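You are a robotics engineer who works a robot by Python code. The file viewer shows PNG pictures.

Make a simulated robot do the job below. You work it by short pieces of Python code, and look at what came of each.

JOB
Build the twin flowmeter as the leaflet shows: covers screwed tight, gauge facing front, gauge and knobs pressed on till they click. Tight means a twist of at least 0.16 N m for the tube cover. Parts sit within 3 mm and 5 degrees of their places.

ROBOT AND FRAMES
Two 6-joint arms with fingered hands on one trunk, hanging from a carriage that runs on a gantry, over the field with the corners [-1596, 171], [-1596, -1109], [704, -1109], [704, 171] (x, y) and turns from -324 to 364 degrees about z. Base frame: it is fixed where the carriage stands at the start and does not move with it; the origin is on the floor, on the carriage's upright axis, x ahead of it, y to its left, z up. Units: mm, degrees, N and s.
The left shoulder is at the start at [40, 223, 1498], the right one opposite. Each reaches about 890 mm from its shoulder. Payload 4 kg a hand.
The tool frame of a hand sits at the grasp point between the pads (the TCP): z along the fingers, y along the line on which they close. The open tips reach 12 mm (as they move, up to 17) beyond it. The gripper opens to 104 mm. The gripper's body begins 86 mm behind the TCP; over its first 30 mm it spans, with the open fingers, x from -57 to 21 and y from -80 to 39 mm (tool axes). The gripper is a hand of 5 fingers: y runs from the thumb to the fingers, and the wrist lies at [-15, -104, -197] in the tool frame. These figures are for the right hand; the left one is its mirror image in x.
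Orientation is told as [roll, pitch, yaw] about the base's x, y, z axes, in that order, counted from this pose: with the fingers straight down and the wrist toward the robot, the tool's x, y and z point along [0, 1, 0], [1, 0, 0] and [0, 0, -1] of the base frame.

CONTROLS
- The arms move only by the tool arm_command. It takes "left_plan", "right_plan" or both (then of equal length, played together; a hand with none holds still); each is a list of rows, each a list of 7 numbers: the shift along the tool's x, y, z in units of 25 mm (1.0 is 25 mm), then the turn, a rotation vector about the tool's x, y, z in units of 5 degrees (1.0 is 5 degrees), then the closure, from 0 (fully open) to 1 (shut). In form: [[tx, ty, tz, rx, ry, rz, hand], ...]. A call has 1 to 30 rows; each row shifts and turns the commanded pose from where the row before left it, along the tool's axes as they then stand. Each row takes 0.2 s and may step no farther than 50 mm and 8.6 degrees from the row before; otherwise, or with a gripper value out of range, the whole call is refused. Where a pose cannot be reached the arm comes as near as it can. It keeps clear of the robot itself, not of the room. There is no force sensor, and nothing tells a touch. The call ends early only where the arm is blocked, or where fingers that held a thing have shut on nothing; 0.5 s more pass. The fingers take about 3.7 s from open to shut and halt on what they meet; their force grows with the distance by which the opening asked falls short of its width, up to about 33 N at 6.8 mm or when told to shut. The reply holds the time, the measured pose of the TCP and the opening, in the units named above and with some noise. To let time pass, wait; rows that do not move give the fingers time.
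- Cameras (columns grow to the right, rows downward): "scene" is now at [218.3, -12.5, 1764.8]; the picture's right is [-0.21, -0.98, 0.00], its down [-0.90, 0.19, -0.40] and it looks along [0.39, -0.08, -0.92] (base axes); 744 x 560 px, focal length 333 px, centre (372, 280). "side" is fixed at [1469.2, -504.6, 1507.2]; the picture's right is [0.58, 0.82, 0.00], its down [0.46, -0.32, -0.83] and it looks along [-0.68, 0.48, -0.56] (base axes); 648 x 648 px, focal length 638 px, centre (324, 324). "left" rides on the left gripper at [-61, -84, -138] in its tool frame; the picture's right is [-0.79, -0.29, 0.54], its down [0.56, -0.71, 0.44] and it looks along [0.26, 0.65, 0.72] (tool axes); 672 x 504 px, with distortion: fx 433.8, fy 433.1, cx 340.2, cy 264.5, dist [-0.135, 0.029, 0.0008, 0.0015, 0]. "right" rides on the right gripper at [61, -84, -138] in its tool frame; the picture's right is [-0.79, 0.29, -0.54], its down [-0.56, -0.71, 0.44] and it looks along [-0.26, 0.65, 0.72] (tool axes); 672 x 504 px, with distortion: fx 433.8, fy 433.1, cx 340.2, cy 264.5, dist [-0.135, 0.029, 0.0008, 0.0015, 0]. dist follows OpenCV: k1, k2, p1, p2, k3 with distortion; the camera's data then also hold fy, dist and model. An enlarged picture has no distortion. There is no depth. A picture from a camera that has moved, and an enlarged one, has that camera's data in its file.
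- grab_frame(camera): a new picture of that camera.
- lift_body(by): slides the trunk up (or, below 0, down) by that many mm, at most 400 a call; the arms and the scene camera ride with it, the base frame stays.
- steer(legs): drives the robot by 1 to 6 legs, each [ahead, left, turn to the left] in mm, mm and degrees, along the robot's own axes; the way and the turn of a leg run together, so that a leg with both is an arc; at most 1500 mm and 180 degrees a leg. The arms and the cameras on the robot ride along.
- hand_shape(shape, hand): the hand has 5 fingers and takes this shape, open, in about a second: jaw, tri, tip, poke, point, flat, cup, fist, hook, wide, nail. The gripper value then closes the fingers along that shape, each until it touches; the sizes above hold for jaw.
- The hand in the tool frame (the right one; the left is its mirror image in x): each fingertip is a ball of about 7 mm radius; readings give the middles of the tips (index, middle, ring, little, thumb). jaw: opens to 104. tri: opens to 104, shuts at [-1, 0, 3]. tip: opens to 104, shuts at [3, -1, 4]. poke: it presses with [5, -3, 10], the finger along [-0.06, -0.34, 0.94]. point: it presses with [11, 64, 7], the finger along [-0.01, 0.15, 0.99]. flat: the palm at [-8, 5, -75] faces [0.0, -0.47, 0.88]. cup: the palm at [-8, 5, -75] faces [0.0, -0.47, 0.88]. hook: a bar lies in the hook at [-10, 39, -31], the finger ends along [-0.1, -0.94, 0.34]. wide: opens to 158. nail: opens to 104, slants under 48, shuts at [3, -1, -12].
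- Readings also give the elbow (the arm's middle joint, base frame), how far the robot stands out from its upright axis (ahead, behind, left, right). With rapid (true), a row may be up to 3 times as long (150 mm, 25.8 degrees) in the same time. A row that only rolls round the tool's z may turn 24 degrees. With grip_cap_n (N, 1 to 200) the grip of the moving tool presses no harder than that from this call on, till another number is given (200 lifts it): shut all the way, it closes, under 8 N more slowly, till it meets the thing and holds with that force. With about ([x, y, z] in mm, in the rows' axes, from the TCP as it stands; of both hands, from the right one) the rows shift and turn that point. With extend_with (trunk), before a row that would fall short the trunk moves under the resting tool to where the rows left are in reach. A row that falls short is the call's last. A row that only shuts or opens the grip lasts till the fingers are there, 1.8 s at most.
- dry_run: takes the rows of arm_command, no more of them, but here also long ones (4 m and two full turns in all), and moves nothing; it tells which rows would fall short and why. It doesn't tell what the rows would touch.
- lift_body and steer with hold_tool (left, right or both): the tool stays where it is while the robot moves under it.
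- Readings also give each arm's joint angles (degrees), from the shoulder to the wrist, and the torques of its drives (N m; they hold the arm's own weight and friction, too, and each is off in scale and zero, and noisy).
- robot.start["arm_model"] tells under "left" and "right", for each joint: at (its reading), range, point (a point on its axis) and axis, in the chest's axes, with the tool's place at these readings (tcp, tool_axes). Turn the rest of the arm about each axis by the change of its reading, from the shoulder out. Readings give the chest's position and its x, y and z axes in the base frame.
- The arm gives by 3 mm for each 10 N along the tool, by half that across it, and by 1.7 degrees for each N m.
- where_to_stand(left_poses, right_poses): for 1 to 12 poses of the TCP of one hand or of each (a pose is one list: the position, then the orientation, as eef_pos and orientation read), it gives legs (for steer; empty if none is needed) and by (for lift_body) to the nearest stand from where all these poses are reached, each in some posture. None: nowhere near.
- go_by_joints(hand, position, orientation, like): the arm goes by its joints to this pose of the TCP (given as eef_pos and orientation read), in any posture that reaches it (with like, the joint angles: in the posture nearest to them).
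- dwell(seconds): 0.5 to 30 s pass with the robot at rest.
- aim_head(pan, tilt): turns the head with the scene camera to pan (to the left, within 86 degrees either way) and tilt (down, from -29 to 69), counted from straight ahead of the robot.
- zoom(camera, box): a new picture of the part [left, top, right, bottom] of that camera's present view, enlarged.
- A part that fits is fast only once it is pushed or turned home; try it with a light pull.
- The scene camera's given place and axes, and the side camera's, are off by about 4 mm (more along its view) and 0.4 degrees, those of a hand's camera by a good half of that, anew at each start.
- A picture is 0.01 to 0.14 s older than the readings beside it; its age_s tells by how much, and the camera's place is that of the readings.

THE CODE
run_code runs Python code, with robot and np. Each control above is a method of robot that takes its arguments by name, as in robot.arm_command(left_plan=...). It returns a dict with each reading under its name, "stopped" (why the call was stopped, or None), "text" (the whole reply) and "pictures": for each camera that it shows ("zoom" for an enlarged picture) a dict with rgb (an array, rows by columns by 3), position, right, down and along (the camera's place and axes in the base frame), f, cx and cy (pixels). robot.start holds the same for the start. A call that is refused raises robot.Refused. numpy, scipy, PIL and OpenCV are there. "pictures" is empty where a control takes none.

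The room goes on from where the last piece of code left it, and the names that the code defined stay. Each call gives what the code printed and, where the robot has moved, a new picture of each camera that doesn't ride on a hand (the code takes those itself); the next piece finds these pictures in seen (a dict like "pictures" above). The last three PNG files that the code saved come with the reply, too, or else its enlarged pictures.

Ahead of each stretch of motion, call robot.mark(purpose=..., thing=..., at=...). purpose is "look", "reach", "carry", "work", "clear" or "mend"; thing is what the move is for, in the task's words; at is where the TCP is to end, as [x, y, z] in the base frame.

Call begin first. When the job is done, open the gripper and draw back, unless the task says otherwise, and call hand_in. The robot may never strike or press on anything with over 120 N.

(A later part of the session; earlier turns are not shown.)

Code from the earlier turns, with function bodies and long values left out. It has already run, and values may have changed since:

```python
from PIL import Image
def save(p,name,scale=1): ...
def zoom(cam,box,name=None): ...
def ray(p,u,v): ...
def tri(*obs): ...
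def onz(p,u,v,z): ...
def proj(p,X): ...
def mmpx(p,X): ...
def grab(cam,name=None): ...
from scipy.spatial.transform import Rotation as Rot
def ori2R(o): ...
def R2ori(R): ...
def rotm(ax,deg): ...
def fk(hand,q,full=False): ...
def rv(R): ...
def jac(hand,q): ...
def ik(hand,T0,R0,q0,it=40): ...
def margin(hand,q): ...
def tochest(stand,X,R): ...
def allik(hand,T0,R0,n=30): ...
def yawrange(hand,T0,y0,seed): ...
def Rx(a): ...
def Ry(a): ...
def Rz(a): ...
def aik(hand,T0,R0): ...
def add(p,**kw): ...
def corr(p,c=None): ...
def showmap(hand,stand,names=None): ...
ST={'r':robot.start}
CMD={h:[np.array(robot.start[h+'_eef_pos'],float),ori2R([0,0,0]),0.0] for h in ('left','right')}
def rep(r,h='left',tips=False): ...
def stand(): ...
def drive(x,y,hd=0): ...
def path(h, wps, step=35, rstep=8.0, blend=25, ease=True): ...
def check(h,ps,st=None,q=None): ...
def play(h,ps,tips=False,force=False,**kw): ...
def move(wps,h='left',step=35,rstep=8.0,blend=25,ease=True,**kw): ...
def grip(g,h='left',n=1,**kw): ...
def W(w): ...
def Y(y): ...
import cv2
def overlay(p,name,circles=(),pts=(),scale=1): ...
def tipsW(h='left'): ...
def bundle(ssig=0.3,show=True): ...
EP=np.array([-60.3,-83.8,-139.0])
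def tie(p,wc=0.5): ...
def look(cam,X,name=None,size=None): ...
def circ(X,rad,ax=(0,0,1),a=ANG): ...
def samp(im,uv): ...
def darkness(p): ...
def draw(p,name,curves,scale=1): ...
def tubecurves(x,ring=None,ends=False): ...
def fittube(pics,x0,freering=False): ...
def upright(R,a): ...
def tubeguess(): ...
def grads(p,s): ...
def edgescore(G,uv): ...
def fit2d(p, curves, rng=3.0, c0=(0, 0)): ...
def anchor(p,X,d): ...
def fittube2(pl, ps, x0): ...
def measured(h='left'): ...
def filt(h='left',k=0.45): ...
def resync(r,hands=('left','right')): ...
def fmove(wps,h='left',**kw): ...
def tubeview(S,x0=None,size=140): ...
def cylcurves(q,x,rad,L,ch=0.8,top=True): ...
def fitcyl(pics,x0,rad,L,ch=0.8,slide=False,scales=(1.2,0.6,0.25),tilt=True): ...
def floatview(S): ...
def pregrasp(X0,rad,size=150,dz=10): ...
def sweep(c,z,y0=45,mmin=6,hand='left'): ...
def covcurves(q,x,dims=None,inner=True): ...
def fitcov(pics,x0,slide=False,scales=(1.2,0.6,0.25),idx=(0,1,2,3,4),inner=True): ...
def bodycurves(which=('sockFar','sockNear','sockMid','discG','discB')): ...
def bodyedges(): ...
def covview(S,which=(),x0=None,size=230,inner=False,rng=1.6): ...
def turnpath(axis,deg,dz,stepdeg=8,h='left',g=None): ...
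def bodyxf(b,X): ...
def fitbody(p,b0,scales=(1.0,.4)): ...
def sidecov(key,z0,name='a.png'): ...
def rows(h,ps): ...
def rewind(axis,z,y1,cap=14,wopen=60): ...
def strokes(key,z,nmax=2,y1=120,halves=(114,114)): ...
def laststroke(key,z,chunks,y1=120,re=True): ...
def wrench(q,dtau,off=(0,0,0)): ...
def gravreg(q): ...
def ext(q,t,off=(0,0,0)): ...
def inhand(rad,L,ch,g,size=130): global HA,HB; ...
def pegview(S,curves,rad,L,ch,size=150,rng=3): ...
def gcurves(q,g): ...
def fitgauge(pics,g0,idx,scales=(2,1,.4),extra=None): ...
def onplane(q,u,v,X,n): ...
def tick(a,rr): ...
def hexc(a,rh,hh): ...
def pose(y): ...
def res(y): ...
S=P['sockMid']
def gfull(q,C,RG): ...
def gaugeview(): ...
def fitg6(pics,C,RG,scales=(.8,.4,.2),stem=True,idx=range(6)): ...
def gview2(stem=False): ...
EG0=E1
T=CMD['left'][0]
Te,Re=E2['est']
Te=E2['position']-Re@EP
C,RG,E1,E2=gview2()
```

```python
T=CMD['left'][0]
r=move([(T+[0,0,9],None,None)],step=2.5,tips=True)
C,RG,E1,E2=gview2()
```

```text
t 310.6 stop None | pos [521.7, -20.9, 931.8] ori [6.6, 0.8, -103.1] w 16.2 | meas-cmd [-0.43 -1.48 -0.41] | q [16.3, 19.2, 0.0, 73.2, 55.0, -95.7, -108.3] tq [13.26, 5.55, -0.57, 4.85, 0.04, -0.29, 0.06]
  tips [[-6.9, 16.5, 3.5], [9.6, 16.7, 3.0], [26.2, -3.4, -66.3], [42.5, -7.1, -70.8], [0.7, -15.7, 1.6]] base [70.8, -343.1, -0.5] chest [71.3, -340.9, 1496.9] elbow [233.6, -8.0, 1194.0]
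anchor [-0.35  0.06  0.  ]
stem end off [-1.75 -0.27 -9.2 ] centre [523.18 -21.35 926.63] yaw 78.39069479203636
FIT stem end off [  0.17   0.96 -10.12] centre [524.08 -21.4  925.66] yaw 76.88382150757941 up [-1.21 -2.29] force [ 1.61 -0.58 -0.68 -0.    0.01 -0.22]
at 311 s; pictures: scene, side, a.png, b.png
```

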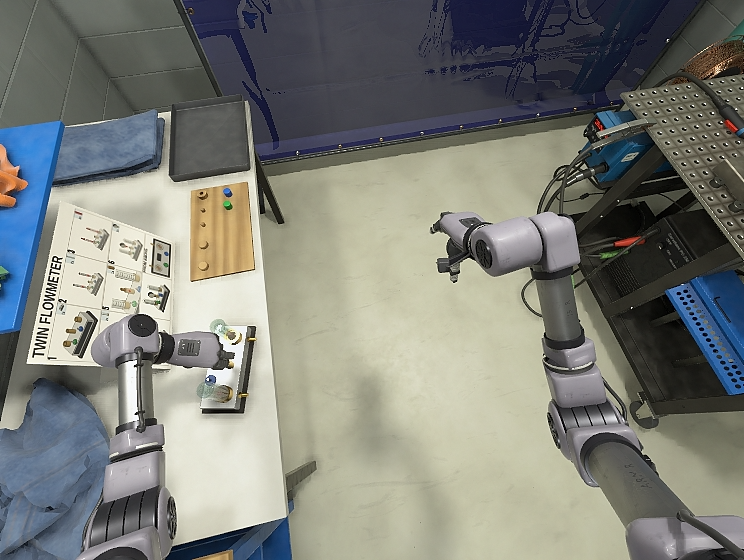

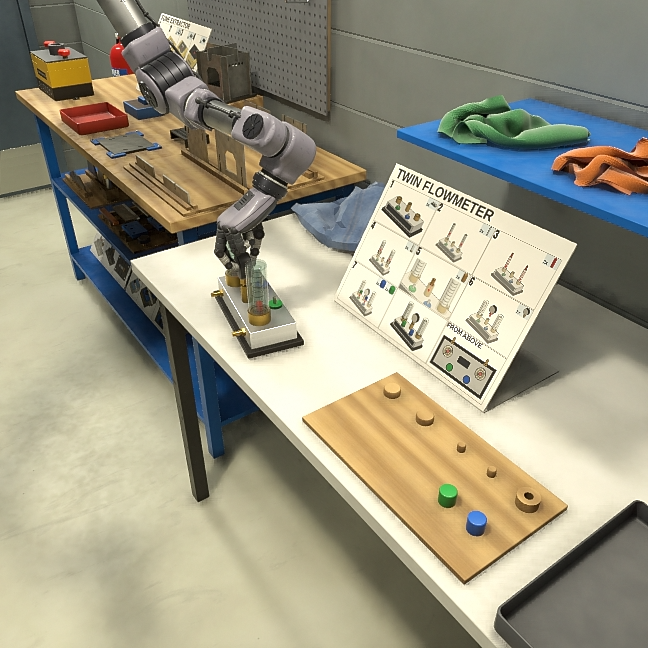

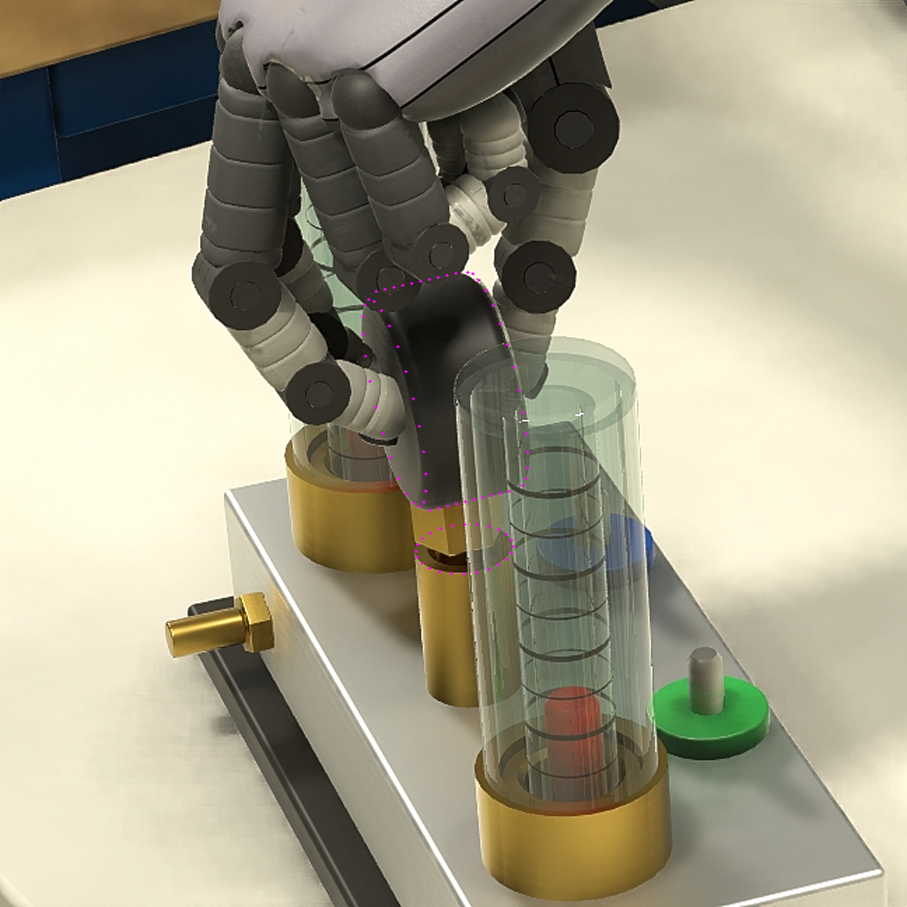

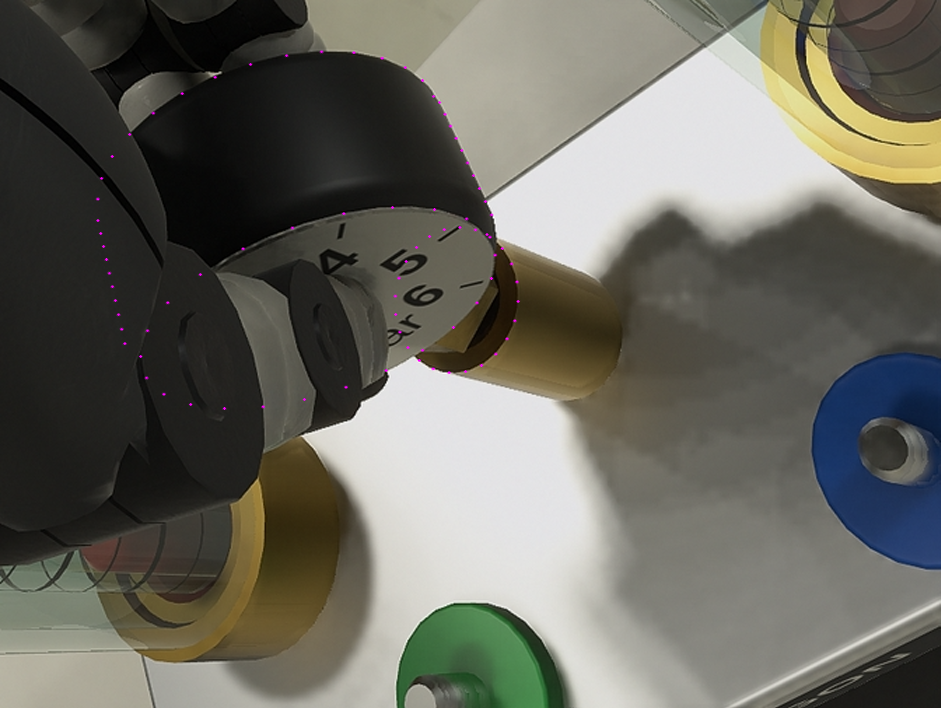

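```python
robot.mark(purpose='mend',thing='gauge',at=[523,-19,946])
Te,Re=E2['est'];Te=E2['position']-Re@EP;GC=Re.T@(C-Te);GR=Re.T@RG
T=CMD['left'][0]
r=fmove([(T+[0.4,0.5,14],None,None)],step=4,tips=True)
C,RG,E1,E2=gview2(True)
p=zoom('side',[395,305,445,355],'c.png')
```

```text
t 312.0 stop None | pos [523.4, -19.2, 945.9] ori [6.6, 0.7, -103.1] w 15.9 | meas-cmd [ 0.87 -0.28 -0.31] | q [15.8, 20.0, 0.0, 76.1, 56.0, -97.3, -106.2] tq [12.53, 7.14, -0.51, 5.63, 0.07, -0.26, 0.11]
  tips [[-6.9, 16.5, 3.5], [10.4, 17.5, 3.7], [26.2, -3.4, -66.3], [42.5, -7.1, -70.8], [0.7, -15.7, 1.6]] base [70.8, -343.1, -0.5] chest [71.3, -340.9, 1496.9] elbow [231.0, -1.6, 1194.7]
anchor [-0.72 -0.17  0.  ]
stem end off [0.75 1.8  3.73] centre [524.69 -20.52 939.52] yaw 76.87913690357188
FIT stem end off [0.65 1.67 3.33] centre [524.75 -20.75 939.11] yaw 77.21687484595236 up [-1.   -2.36] force [ 1.36  0.08  1.54 -0.02 -0.01 -0.15]
at 312 s; pictures: scene, side, a.png, b.png, c.png
```

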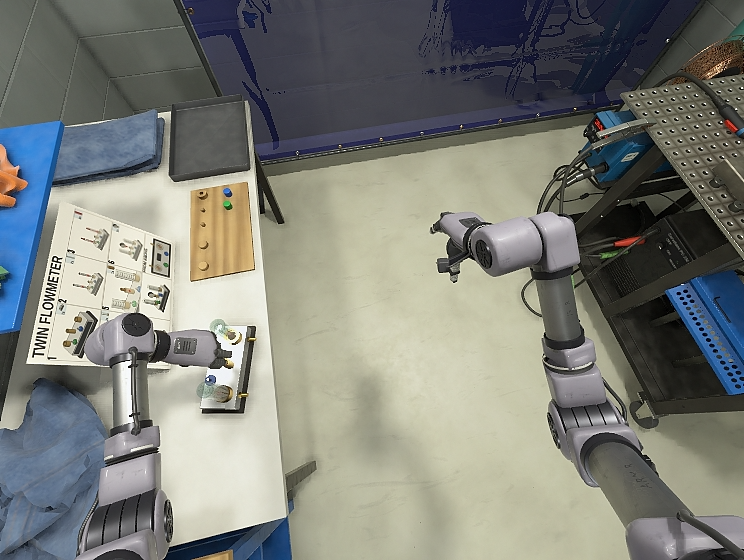

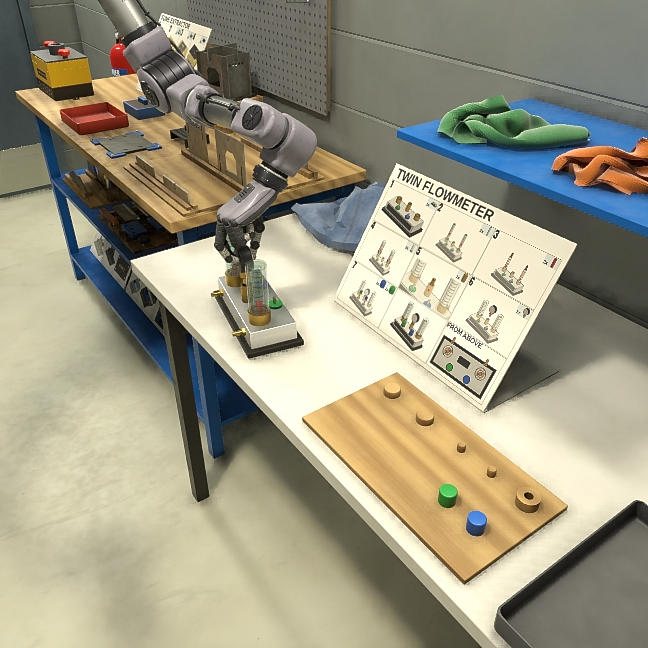

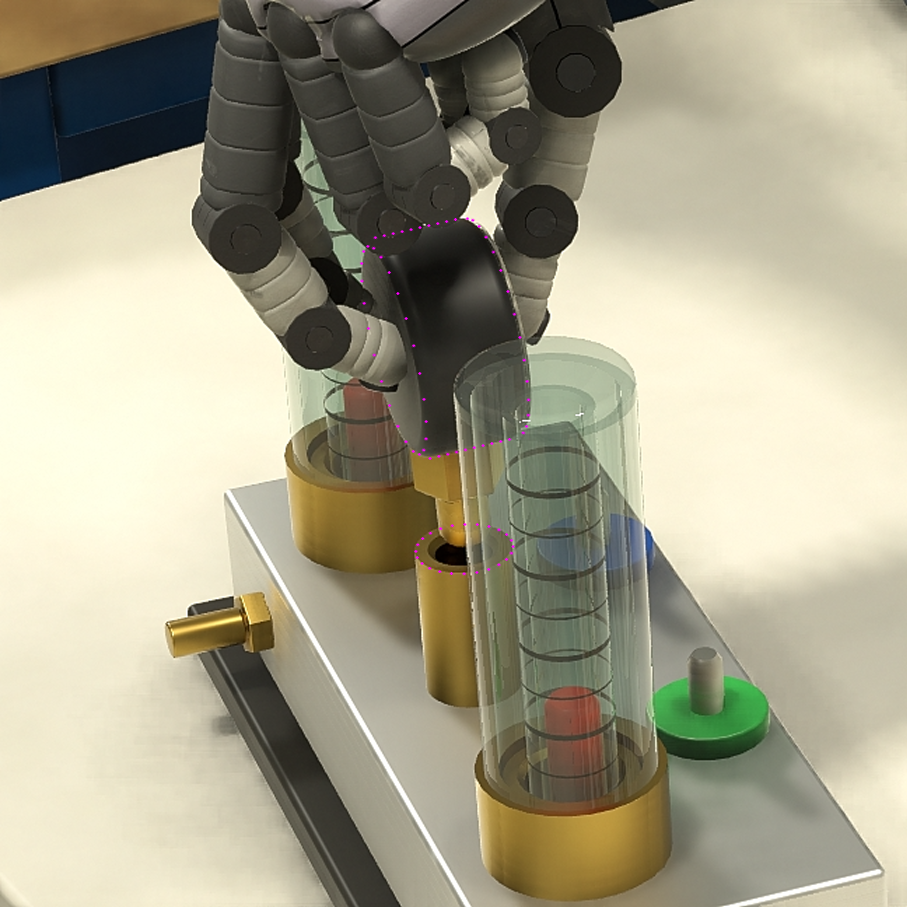

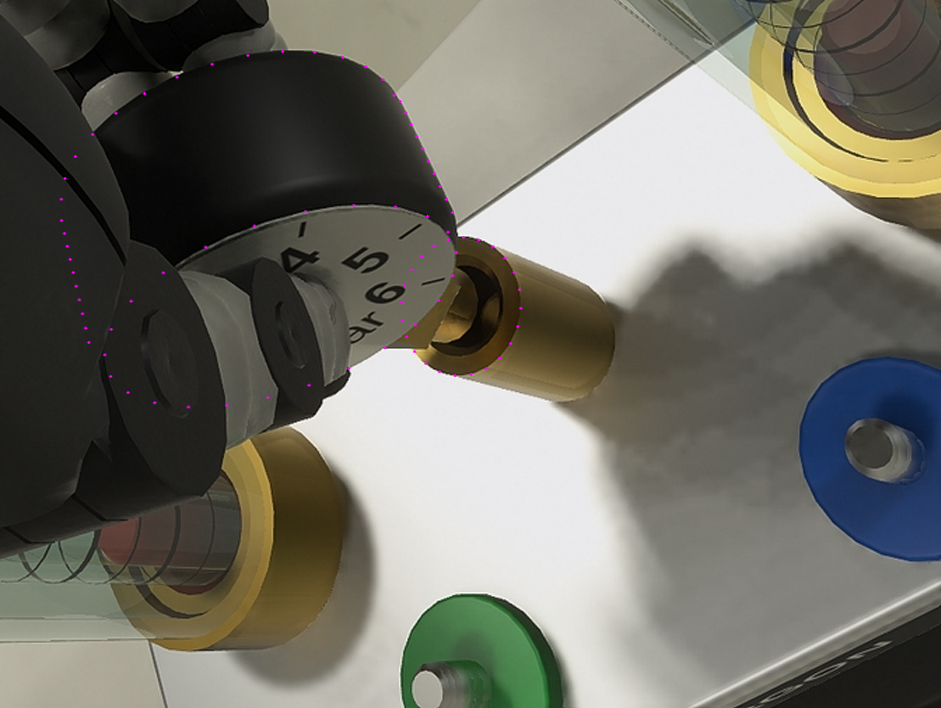

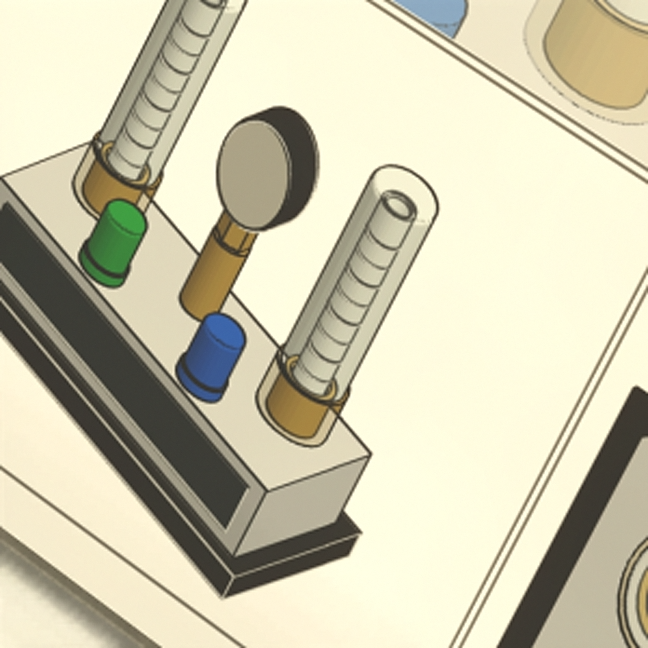

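```python
Te,Re=E2['est'];Te=E2['position']-Re@EP;GC=Re.T@(C-Te);GR=Re.T@RG
T,R,_=CMD['left'];Cc=T+R@GC
w=np.r_[np.radians([-0.9,-1.85]),1];w/=np.linalg.norm(w)
R=rotm([0,0,1],0.8)@Rot.from_rotvec(np.cross(w,[0,0,1])).as_matrix()@R
T=Cc+[524.95-C[0],-20.1-C[1],0]-R@GC
r=move([(T-[0,0,0.5],R,None),(T-[0,0,14.5],R,None)],step=3,rstep=1.2,blend=.5,tips=True)
C,RG,E1,E2=gview2()
assert C[2]<926
robot.mark(purpose='work',thing='gauge',at=[523,-19,925])
T=CMD['left'][0]
r=move([(T+[0,0,-(C[2]-922.4)-18],None,None)],step=3,tips=True)
Te,Re=E2['est'];Te=E2['position']-Re@EP;GC=Re.T@(C-Te)-[0,0,2];GR=Re.T@RG
C,RG,E1,E2=gview2()
```

```text
t 313.8 stop None | pos [522.0, -17.6, 933.5] ori [6.3, -1.3, -102.3] w 15.9 | meas-cmd [-0.67  0.48  2.19] | q [17.1, 20.2, 0.0, 71.2, 57.5, -95.9, -108.4] tq [12.98, 6.29, -0.64, 5.34, -0.15, -0.29, 0.1]
  tips [[-6.9, 16.5, 3.5], [10.6, 16.2, 3.7], [26.2, -3.4, -66.3], [42.5, -7.1, -70.8], [-1.5, -16.1, 2.1]] base [70.8, -343.1, -0.5] chest [71.4, -340.9, 1496.9] elbow [238.8, -2.0, 1200.4]
anchor [-0.44  0.55  0.  ]
stem end off [-0.77  2.02 -9.07] centre [524.06 -18.76 926.77] yaw 77.97713449707553
FIT stem end off [-0.59  1.46 -9.38] centre [523.53 -18.62 926.45] yaw 79.81699644957936 up [-0.98  0.26] force [ 1.32 -0.1   0.28  0.01  0.   -0.17]
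Traceback (most recent call last):
  File "code82", line 9, in <module>
    assert C[2]<926
           ^^^^^^^^
AssertionError
at 314 s; pictures: scene, side, a.png, b.png
```

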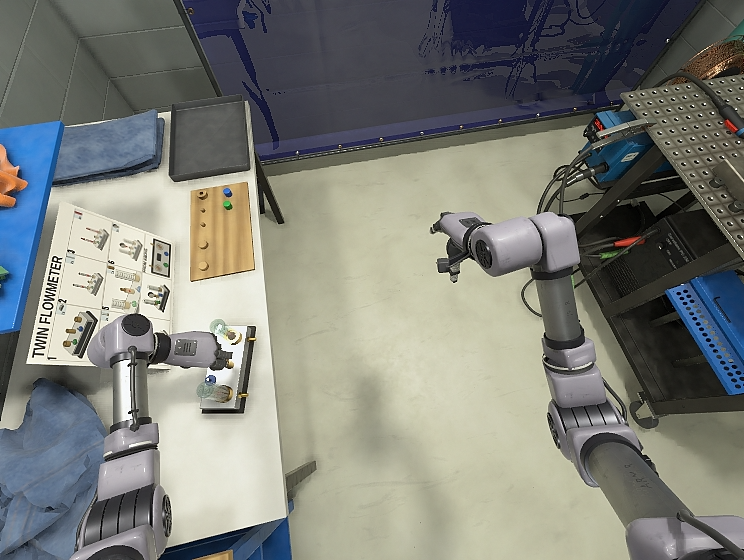

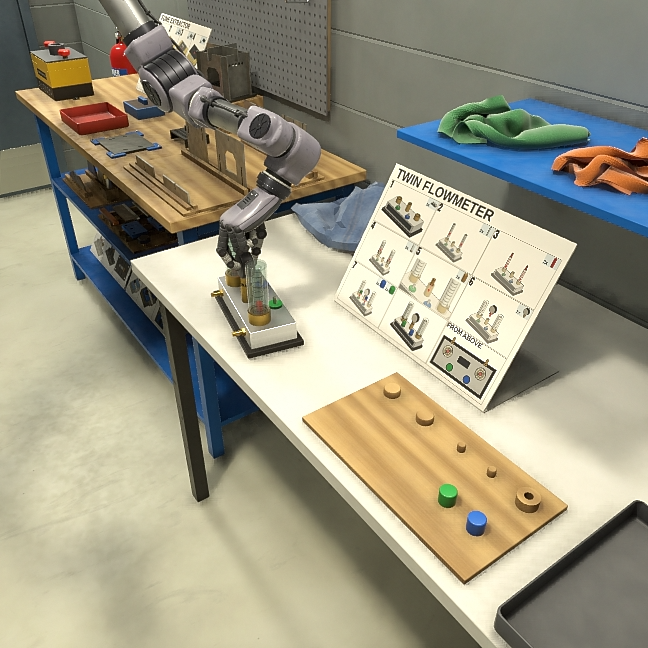

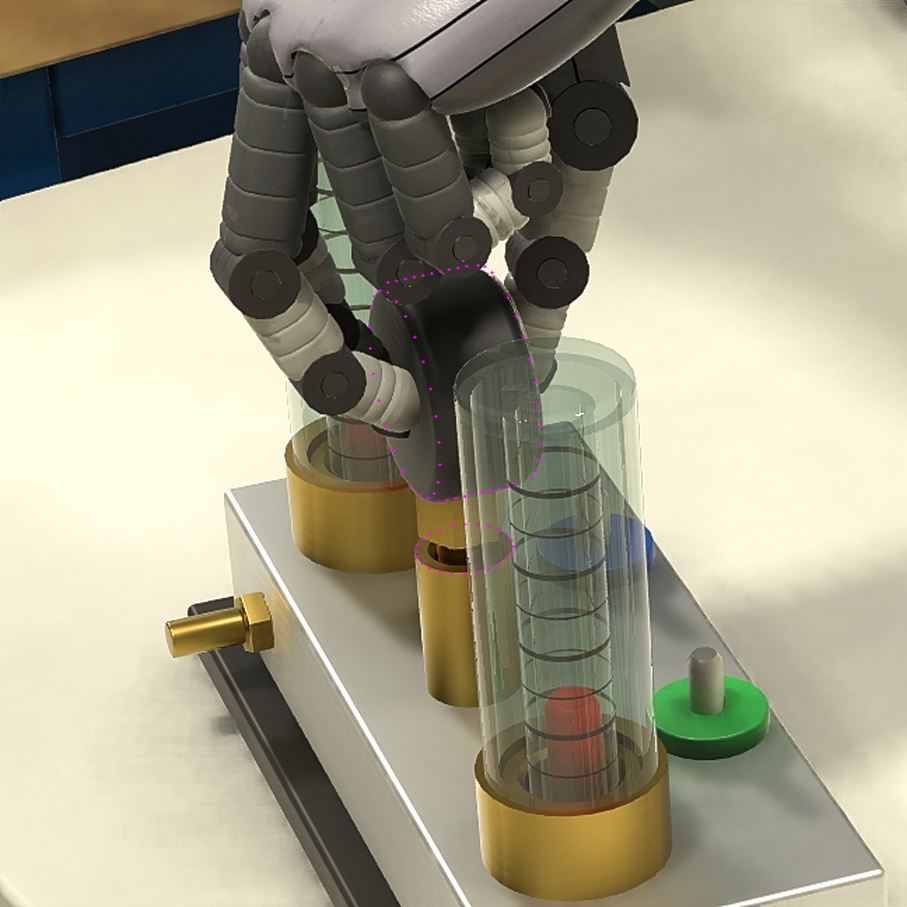

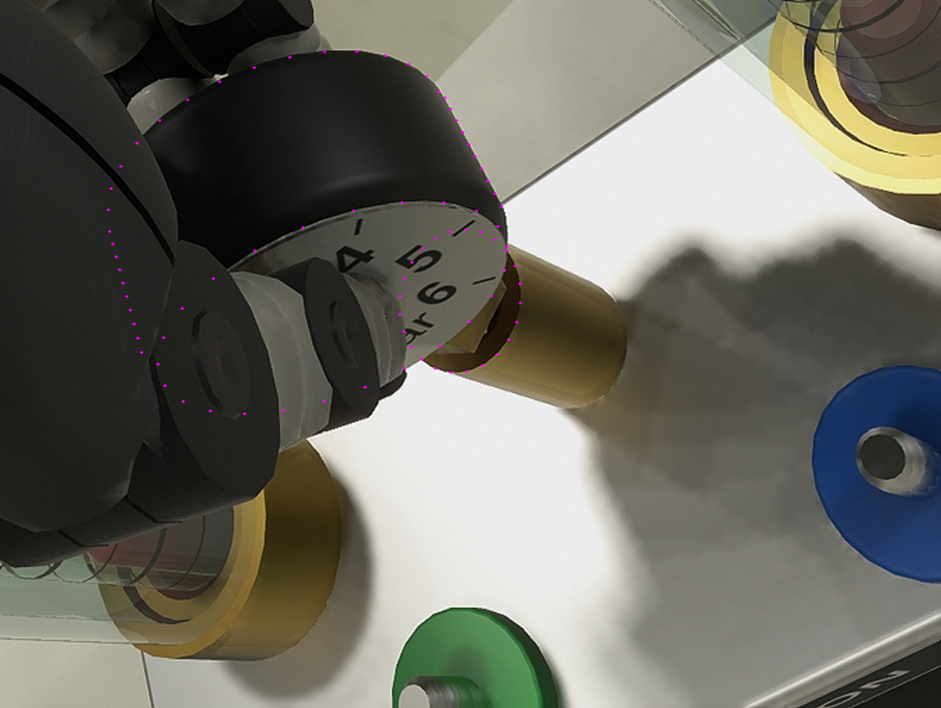

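```python
robot.mark(purpose='work',thing='gauge',at=[523,-19,925])
Te,Re=E2['est'];Te=E2['position']-Re@EP;GC=Re.T@(C-Te)-[0,0,2];GR=Re.T@RG
filt(k=0.8)
T,R,_=CMD['left'];R=rotm([0,0,1],-1.3)@R;T=T+[0.8,-1.2,0]
r=move([(T-[0,0,1.5],R,None),(T-[0,0,22],R,None)],step=3,rstep=1.2,blend=.5,tips=True)
C,RG,E1,E2=gview2()
```

```text
t 315.9 stop None | pos [524.8, -18.7, 924.7] ori [6.1, -1.5, -104.0] w 18.6 | meas-cmd [ 1.86 -0.06 14.  ] | q [19.1, 19.0, 0.0, 66.8, 56.0, -96.0, -111.8] tq [3.18, 2.79, -0.53, -2.1, -2.08, 3.03, -0.53]
  tips [[-6.9, 16.5, 3.5], [10.1, 17.2, 3.3], [26.2, -3.4, -66.3], [42.5, -7.1, -70.8], [0.2, -15.0, 1.6]] base [70.8, -343.1, -0.5] chest [71.3, -339.5, 1498.2] elbow [247.5, -6.9, 1201.7]
anchor [-0.66  0.99  0.  ]
stem end off [  1.5    0.67 -16.2 ] centre [525.84 -19.26 919.63] yaw 78.11276887112223
FIT stem end off [ -7.33  -2.08 -13.83] centre [525.16 -20.56 921.41] yaw 72.45513087222302 up [8.42 2.07] force [  9.73   0.52 -37.35  -0.    -0.    -0.01]
at 316 s; pictures: scene, side, a.png, b.png
```

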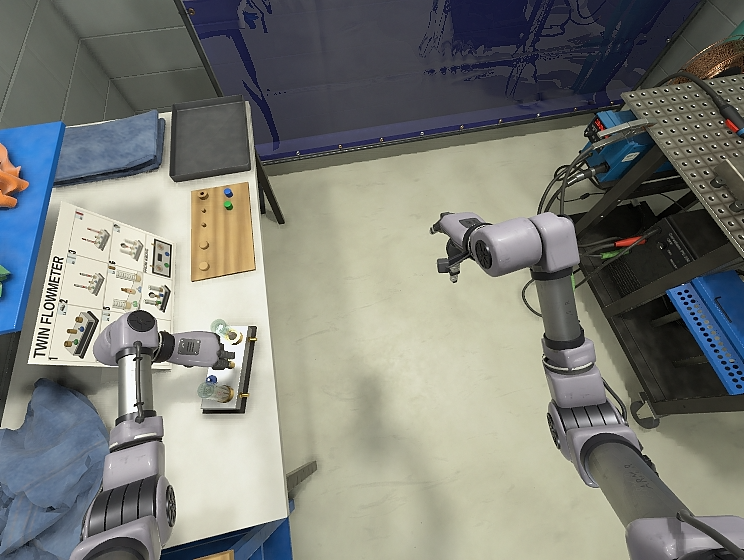

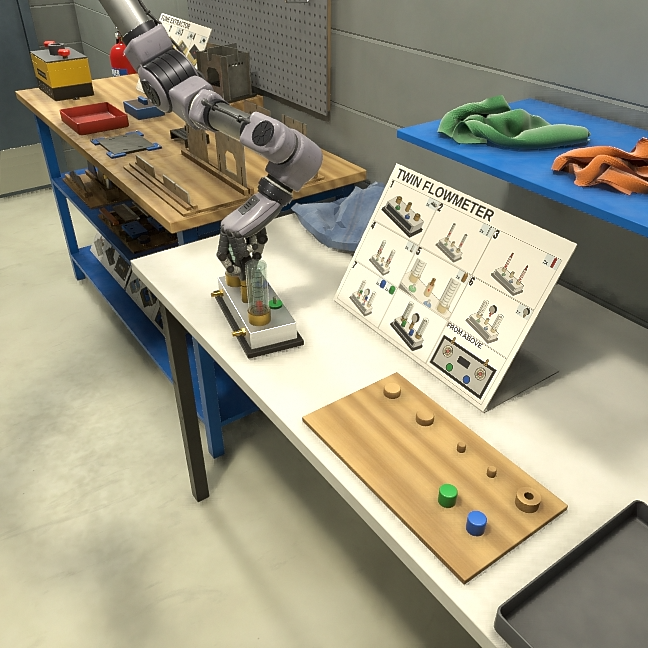

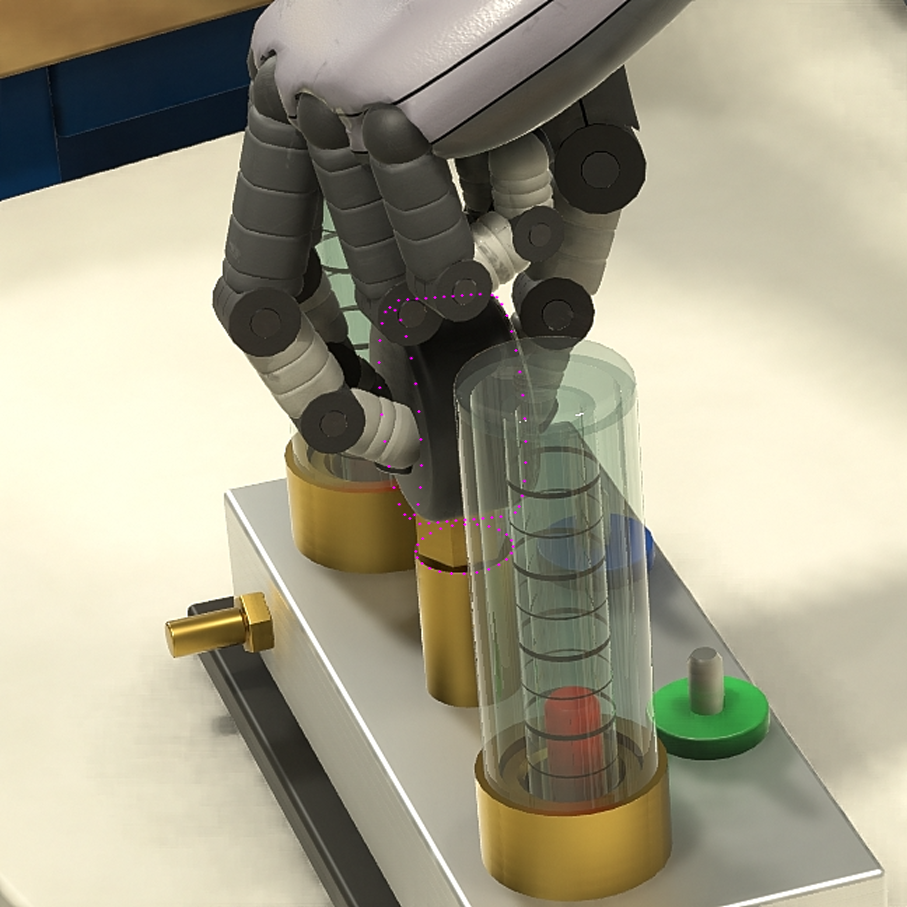

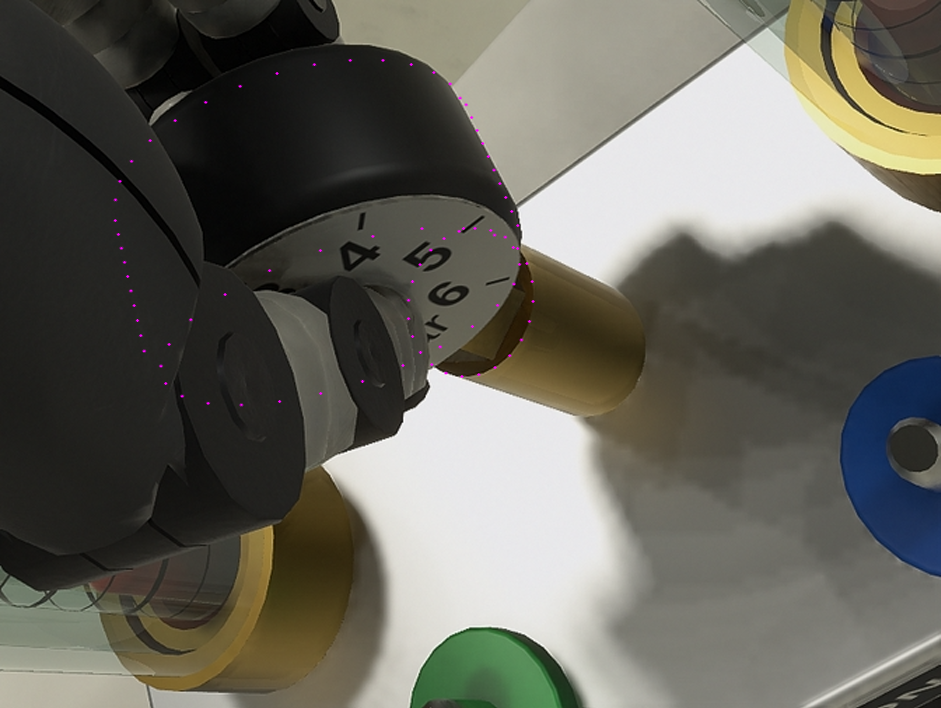

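```python
def cmp(pics,X,name,half=40,sc=5):
    ims=[]
    for p in pics:
        u,v=proj(corr(p),X).astype(int);ims.append(cv2.resize(p['rgb'][v-half:v+half,u-half:u+half].astype(np.uint8),None,fx=sc,fy=sc,interpolation=cv2.INTER_CUBIC))
    Image.fromarray(np.hstack(ims)).save(name)
cmp([EG0,E1],S+[0,0,4],'c.png',45,5)
CS=np.array([524.94,-19.9,922.4]);RS=rotm([1,0,0],0.65)@rotm([0,0,1],78.36)
def gfit(E1,E2):
    C,RG=fitg6([E1,E2],CS,RS,stem=False,scales=(.5,.2));r=ST['r']
    print('centre',C,'yaw',np.degrees(np.arctan2(RG[1,0],RG[0,0])),'up',np.degrees(RG[:2,2]),'force',ext(r['left_joint angles'],r['left_joint torques'],(0,0,-40)))
    for p,n in ((E1,'a.png'),(E2,'b.png')): draw(p,n,[circ(S,11)]+gfull(corr(p),C,RG)[:4],scale=1.4)
    return C,RG
C,RG=gfit(E1,E2);EG1=E1
```

```text
centre [524.76 -19.76 922.56] yaw 78.63263777182532 up [ 0.06 -0.81] force [  9.73   0.52 -37.35  -0.    -0.    -0.01]
at 316 s; pictures: c.png, a.png, b.png
```

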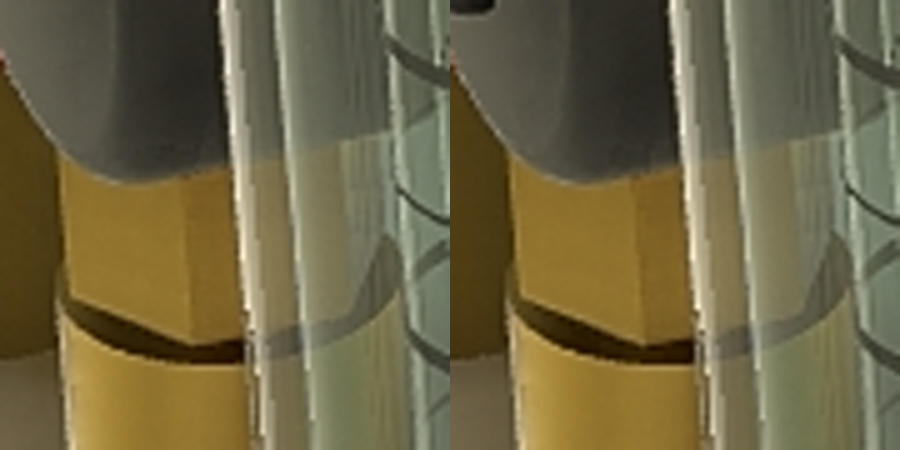

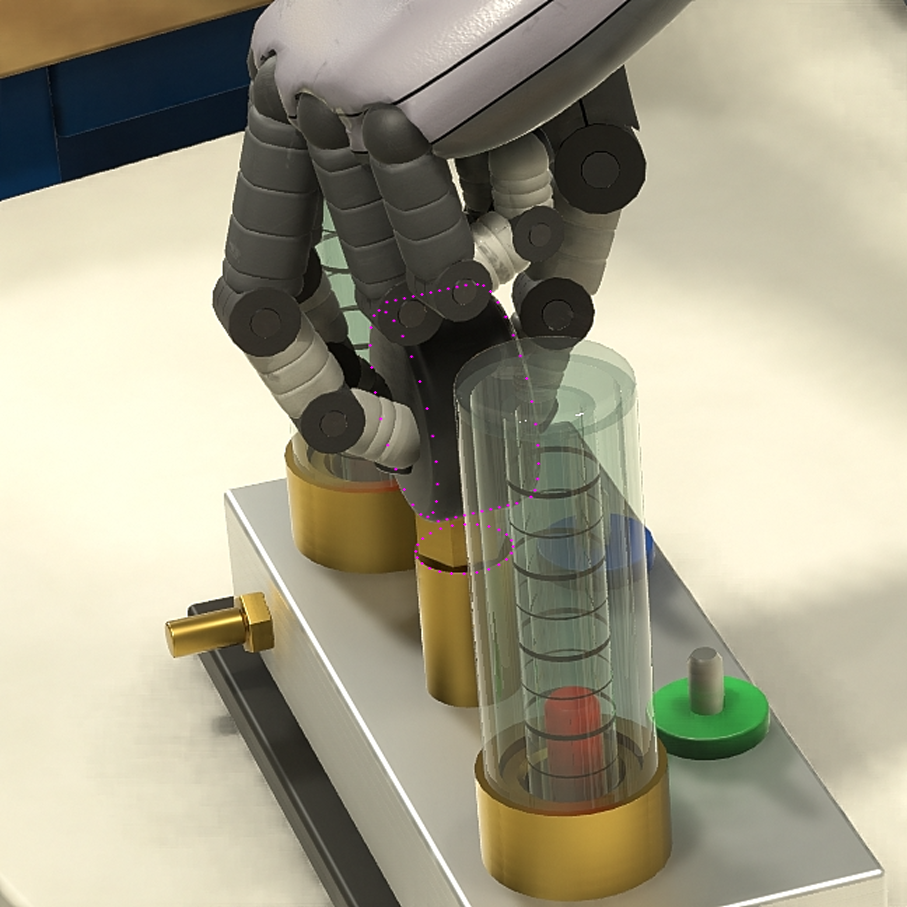

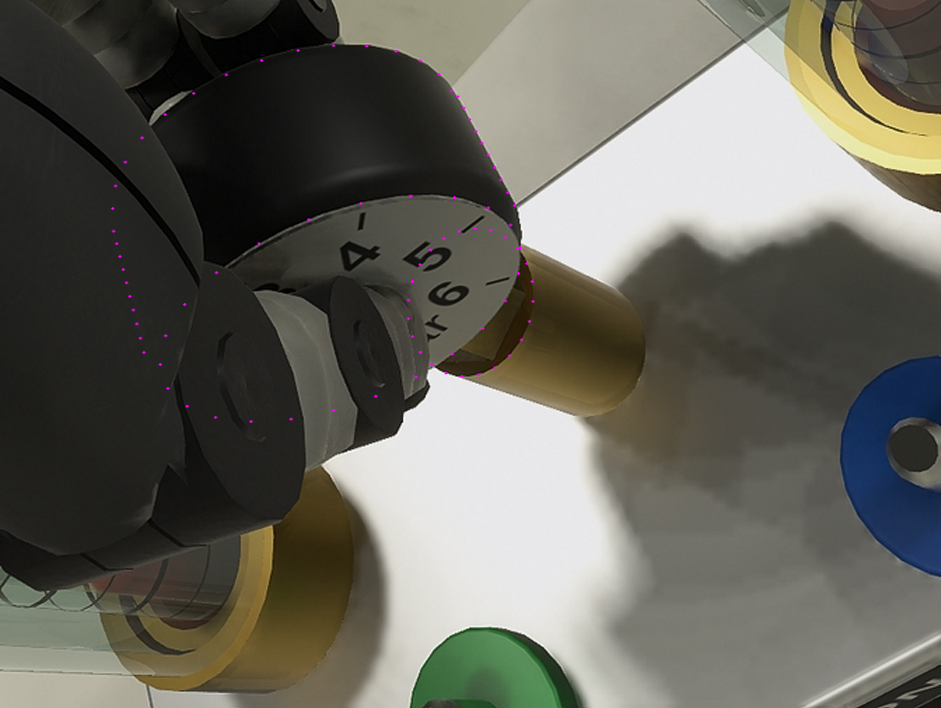

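```python
T=CMD['left'][0]
r=move([(T+[0,0,13],None,None)],step=4,tips=True);print(ext(r['left_joint angles'],r['left_joint torques'],(0,0,-40)))
d=r['left_eef_pos'][2]-CMD['left'][0][2]
T,R,g=CMD['left']
ps=[(T,R,g)]*2+[(T+[0,0,(max(d,0)+4.5)*t],R,g) for t in (.2,.45,.7,.9,1)]
r=play('left',ps,tips=True,grip_cap_n=2.5)
_,_,E1,E2=gaugeview();C,RG=gfit(E1,E2);cmp([EG1,E1],S+[0,0,4],'c.png',45,5)
```

```text
t 317.0 stop None | pos [524.4, -18.4, 925.1] ori [5.9, -1.4, -103.7] w 17.3 | meas-cmd [1.46 0.24 1.4 ] | q [18.8, 19.2, 0.0, 67.6, 56.0, -96.1, -111.1] tq [10.49, 5.29, -0.56, 3.8, -0.21, 0.04, 0.03]
  tips [[-6.9, 16.5, 3.5], [10.1, 17.2, 3.3], [26.2, -3.4, -66.3], [42.5, -7.1, -70.8], [0.2, -15.0, 1.6]] base [70.9, -343.0, -0.5] chest [71.2, -340.0, 1497.8] elbow [245.6, -4.7, 1199.9]
[ 1.83 -0.9  -6.32 -0.01 -0.01 -0.14]
t 318.8 stop None | pos [524.4, -19.4, 927.5] ori [5.8, -1.5, -103.5] w 20.6 | meas-cmd [ 1.46 -0.76 -2.1 ] | q [18.7, 19.3, 0.0, 68.4, 56.2, -96.6, -110.5] tq [14.22, 7.35, -0.43, 5.37, -0.18, -0.44, 0.06]
  tips [[-6.9, 18.1, 4.3], [9.8, 16.5, 3.7], [27.2, -6.4, -61.2], [42.0, -8.5, -66.5], [-0.2, -18.3, 2.3]] base [70.8, -343.1, -0.5] chest [70.8, -341.4, 1498.7] elbow [248.0, -4.6, 1198.1]
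anchor [-0.75 -0.02  0.  ]
stem end off [  0.74  -0.96 -13.41] centre [525.34 -20.95 922.42] yaw 78.60634337560099
centre [525.03 -19.88 922.14] yaw 78.89768428663905 up [-0.09 -0.4 ] force [ 1.    0.67  2.21 -0.02 -0.01 -0.22]
at 319 s; pictures: scene, side, a.png, b.png, c.png
```

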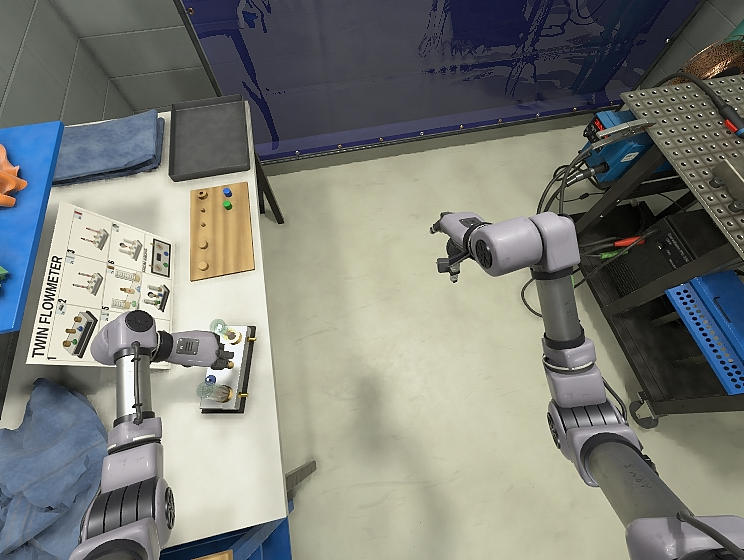

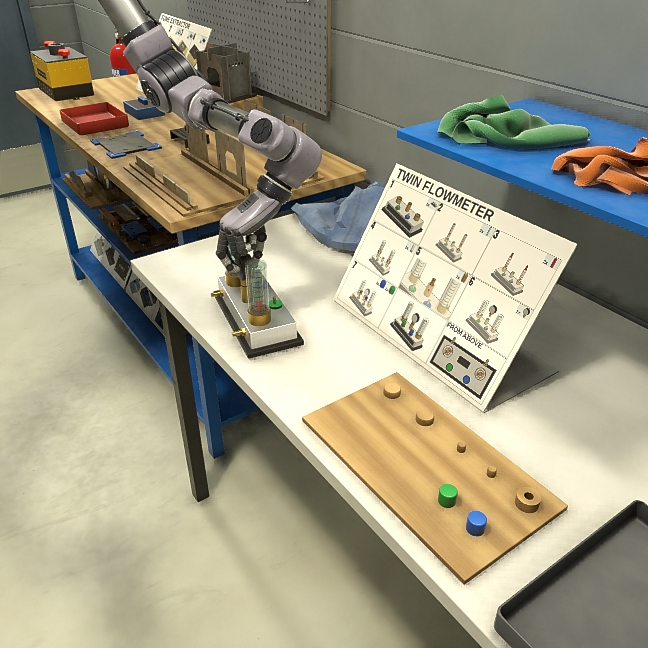

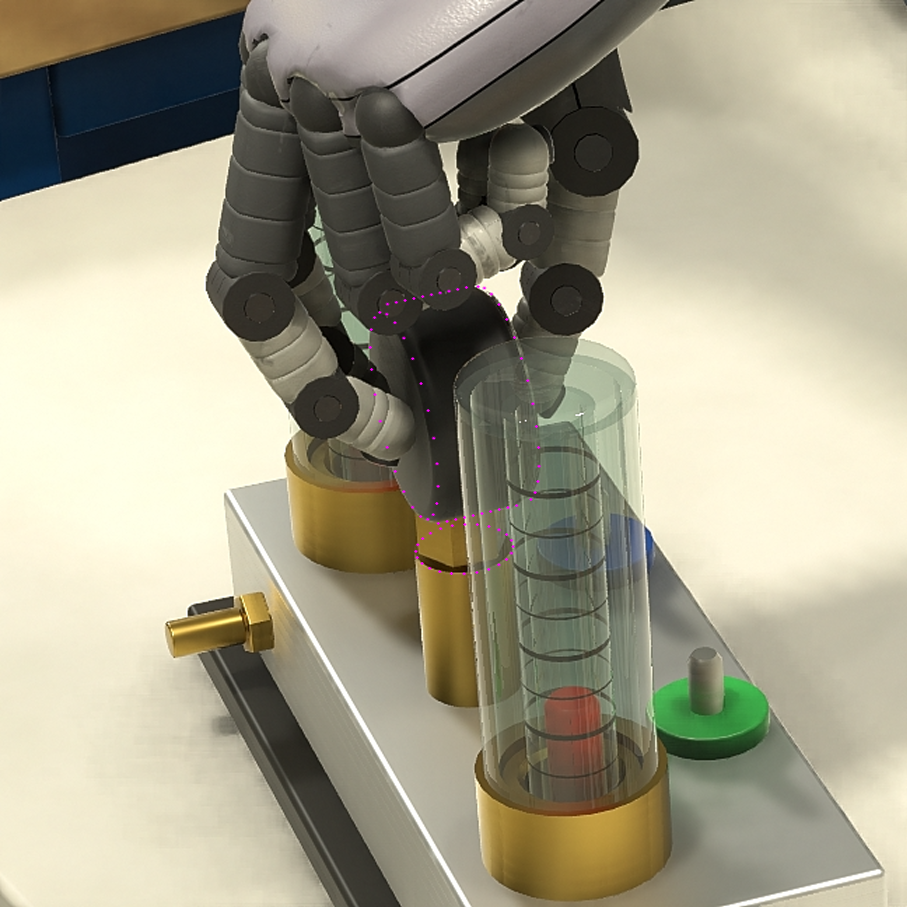

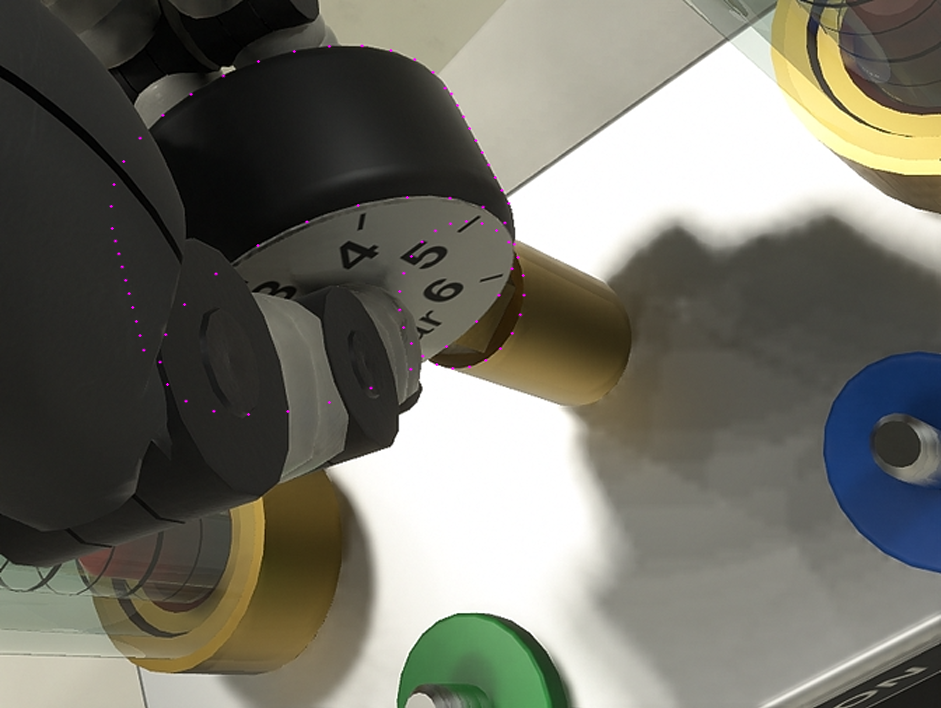

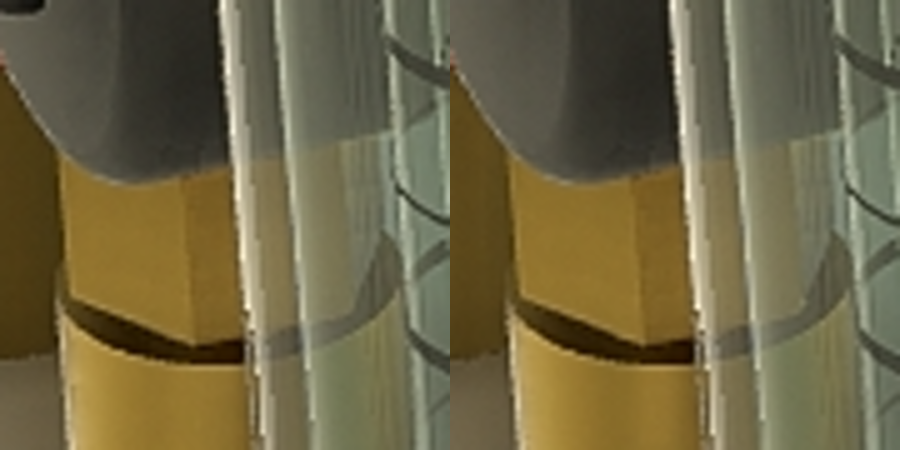

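```python
T=CMD['left'][0]
r=move([(T+[0,0,4.5],None,None)],step=1.5,tips=True,grip_cap_n=2.2)
_,_,E1,E2=gaugeview();C,RG=gfit(E1,E2);cmp([EG1,E1],S+[0,0,4],'c.png',45,5)
```

```text
t 320.0 stop None | pos [521.8, -20.1, 933.0] ori [5.8, -1.4, -103.5] w 20.6 | meas-cmd [-1.14 -1.46 -1.1 ] | q [18.0, 19.7, 0.0, 70.1, 56.7, -97.1, -109.5] tq [13.23, 7.76, -0.4, 5.06, -0.11, -0.54, 0.12]
  tips [[-7.1, 19.6, 4.9], [10.4, 17.3, 4.8], [26.6, -6.1, -60.2], [41.8, -8.9, -66.1], [-0.2, -17.7, 2.6]] base [70.8, -343.1, -0.5] chest [70.8, -341.3, 1498.8] elbow [241.9, -6.2, 1198.2]
anchor [0.22 1.62 0.  ]
stem end off [-0.87  0.09 -7.91] centre [523.71 -20.   927.92] yaw 78.606329426968
centre [524.94 -19.79 922.35] yaw 78.85029981578094 up [-0.16 -0.58] force [ 0.36  0.55  1.89 -0.03 -0.01 -0.18]
at 320 s; pictures: scene, side, a.png, b.png, c.png
```

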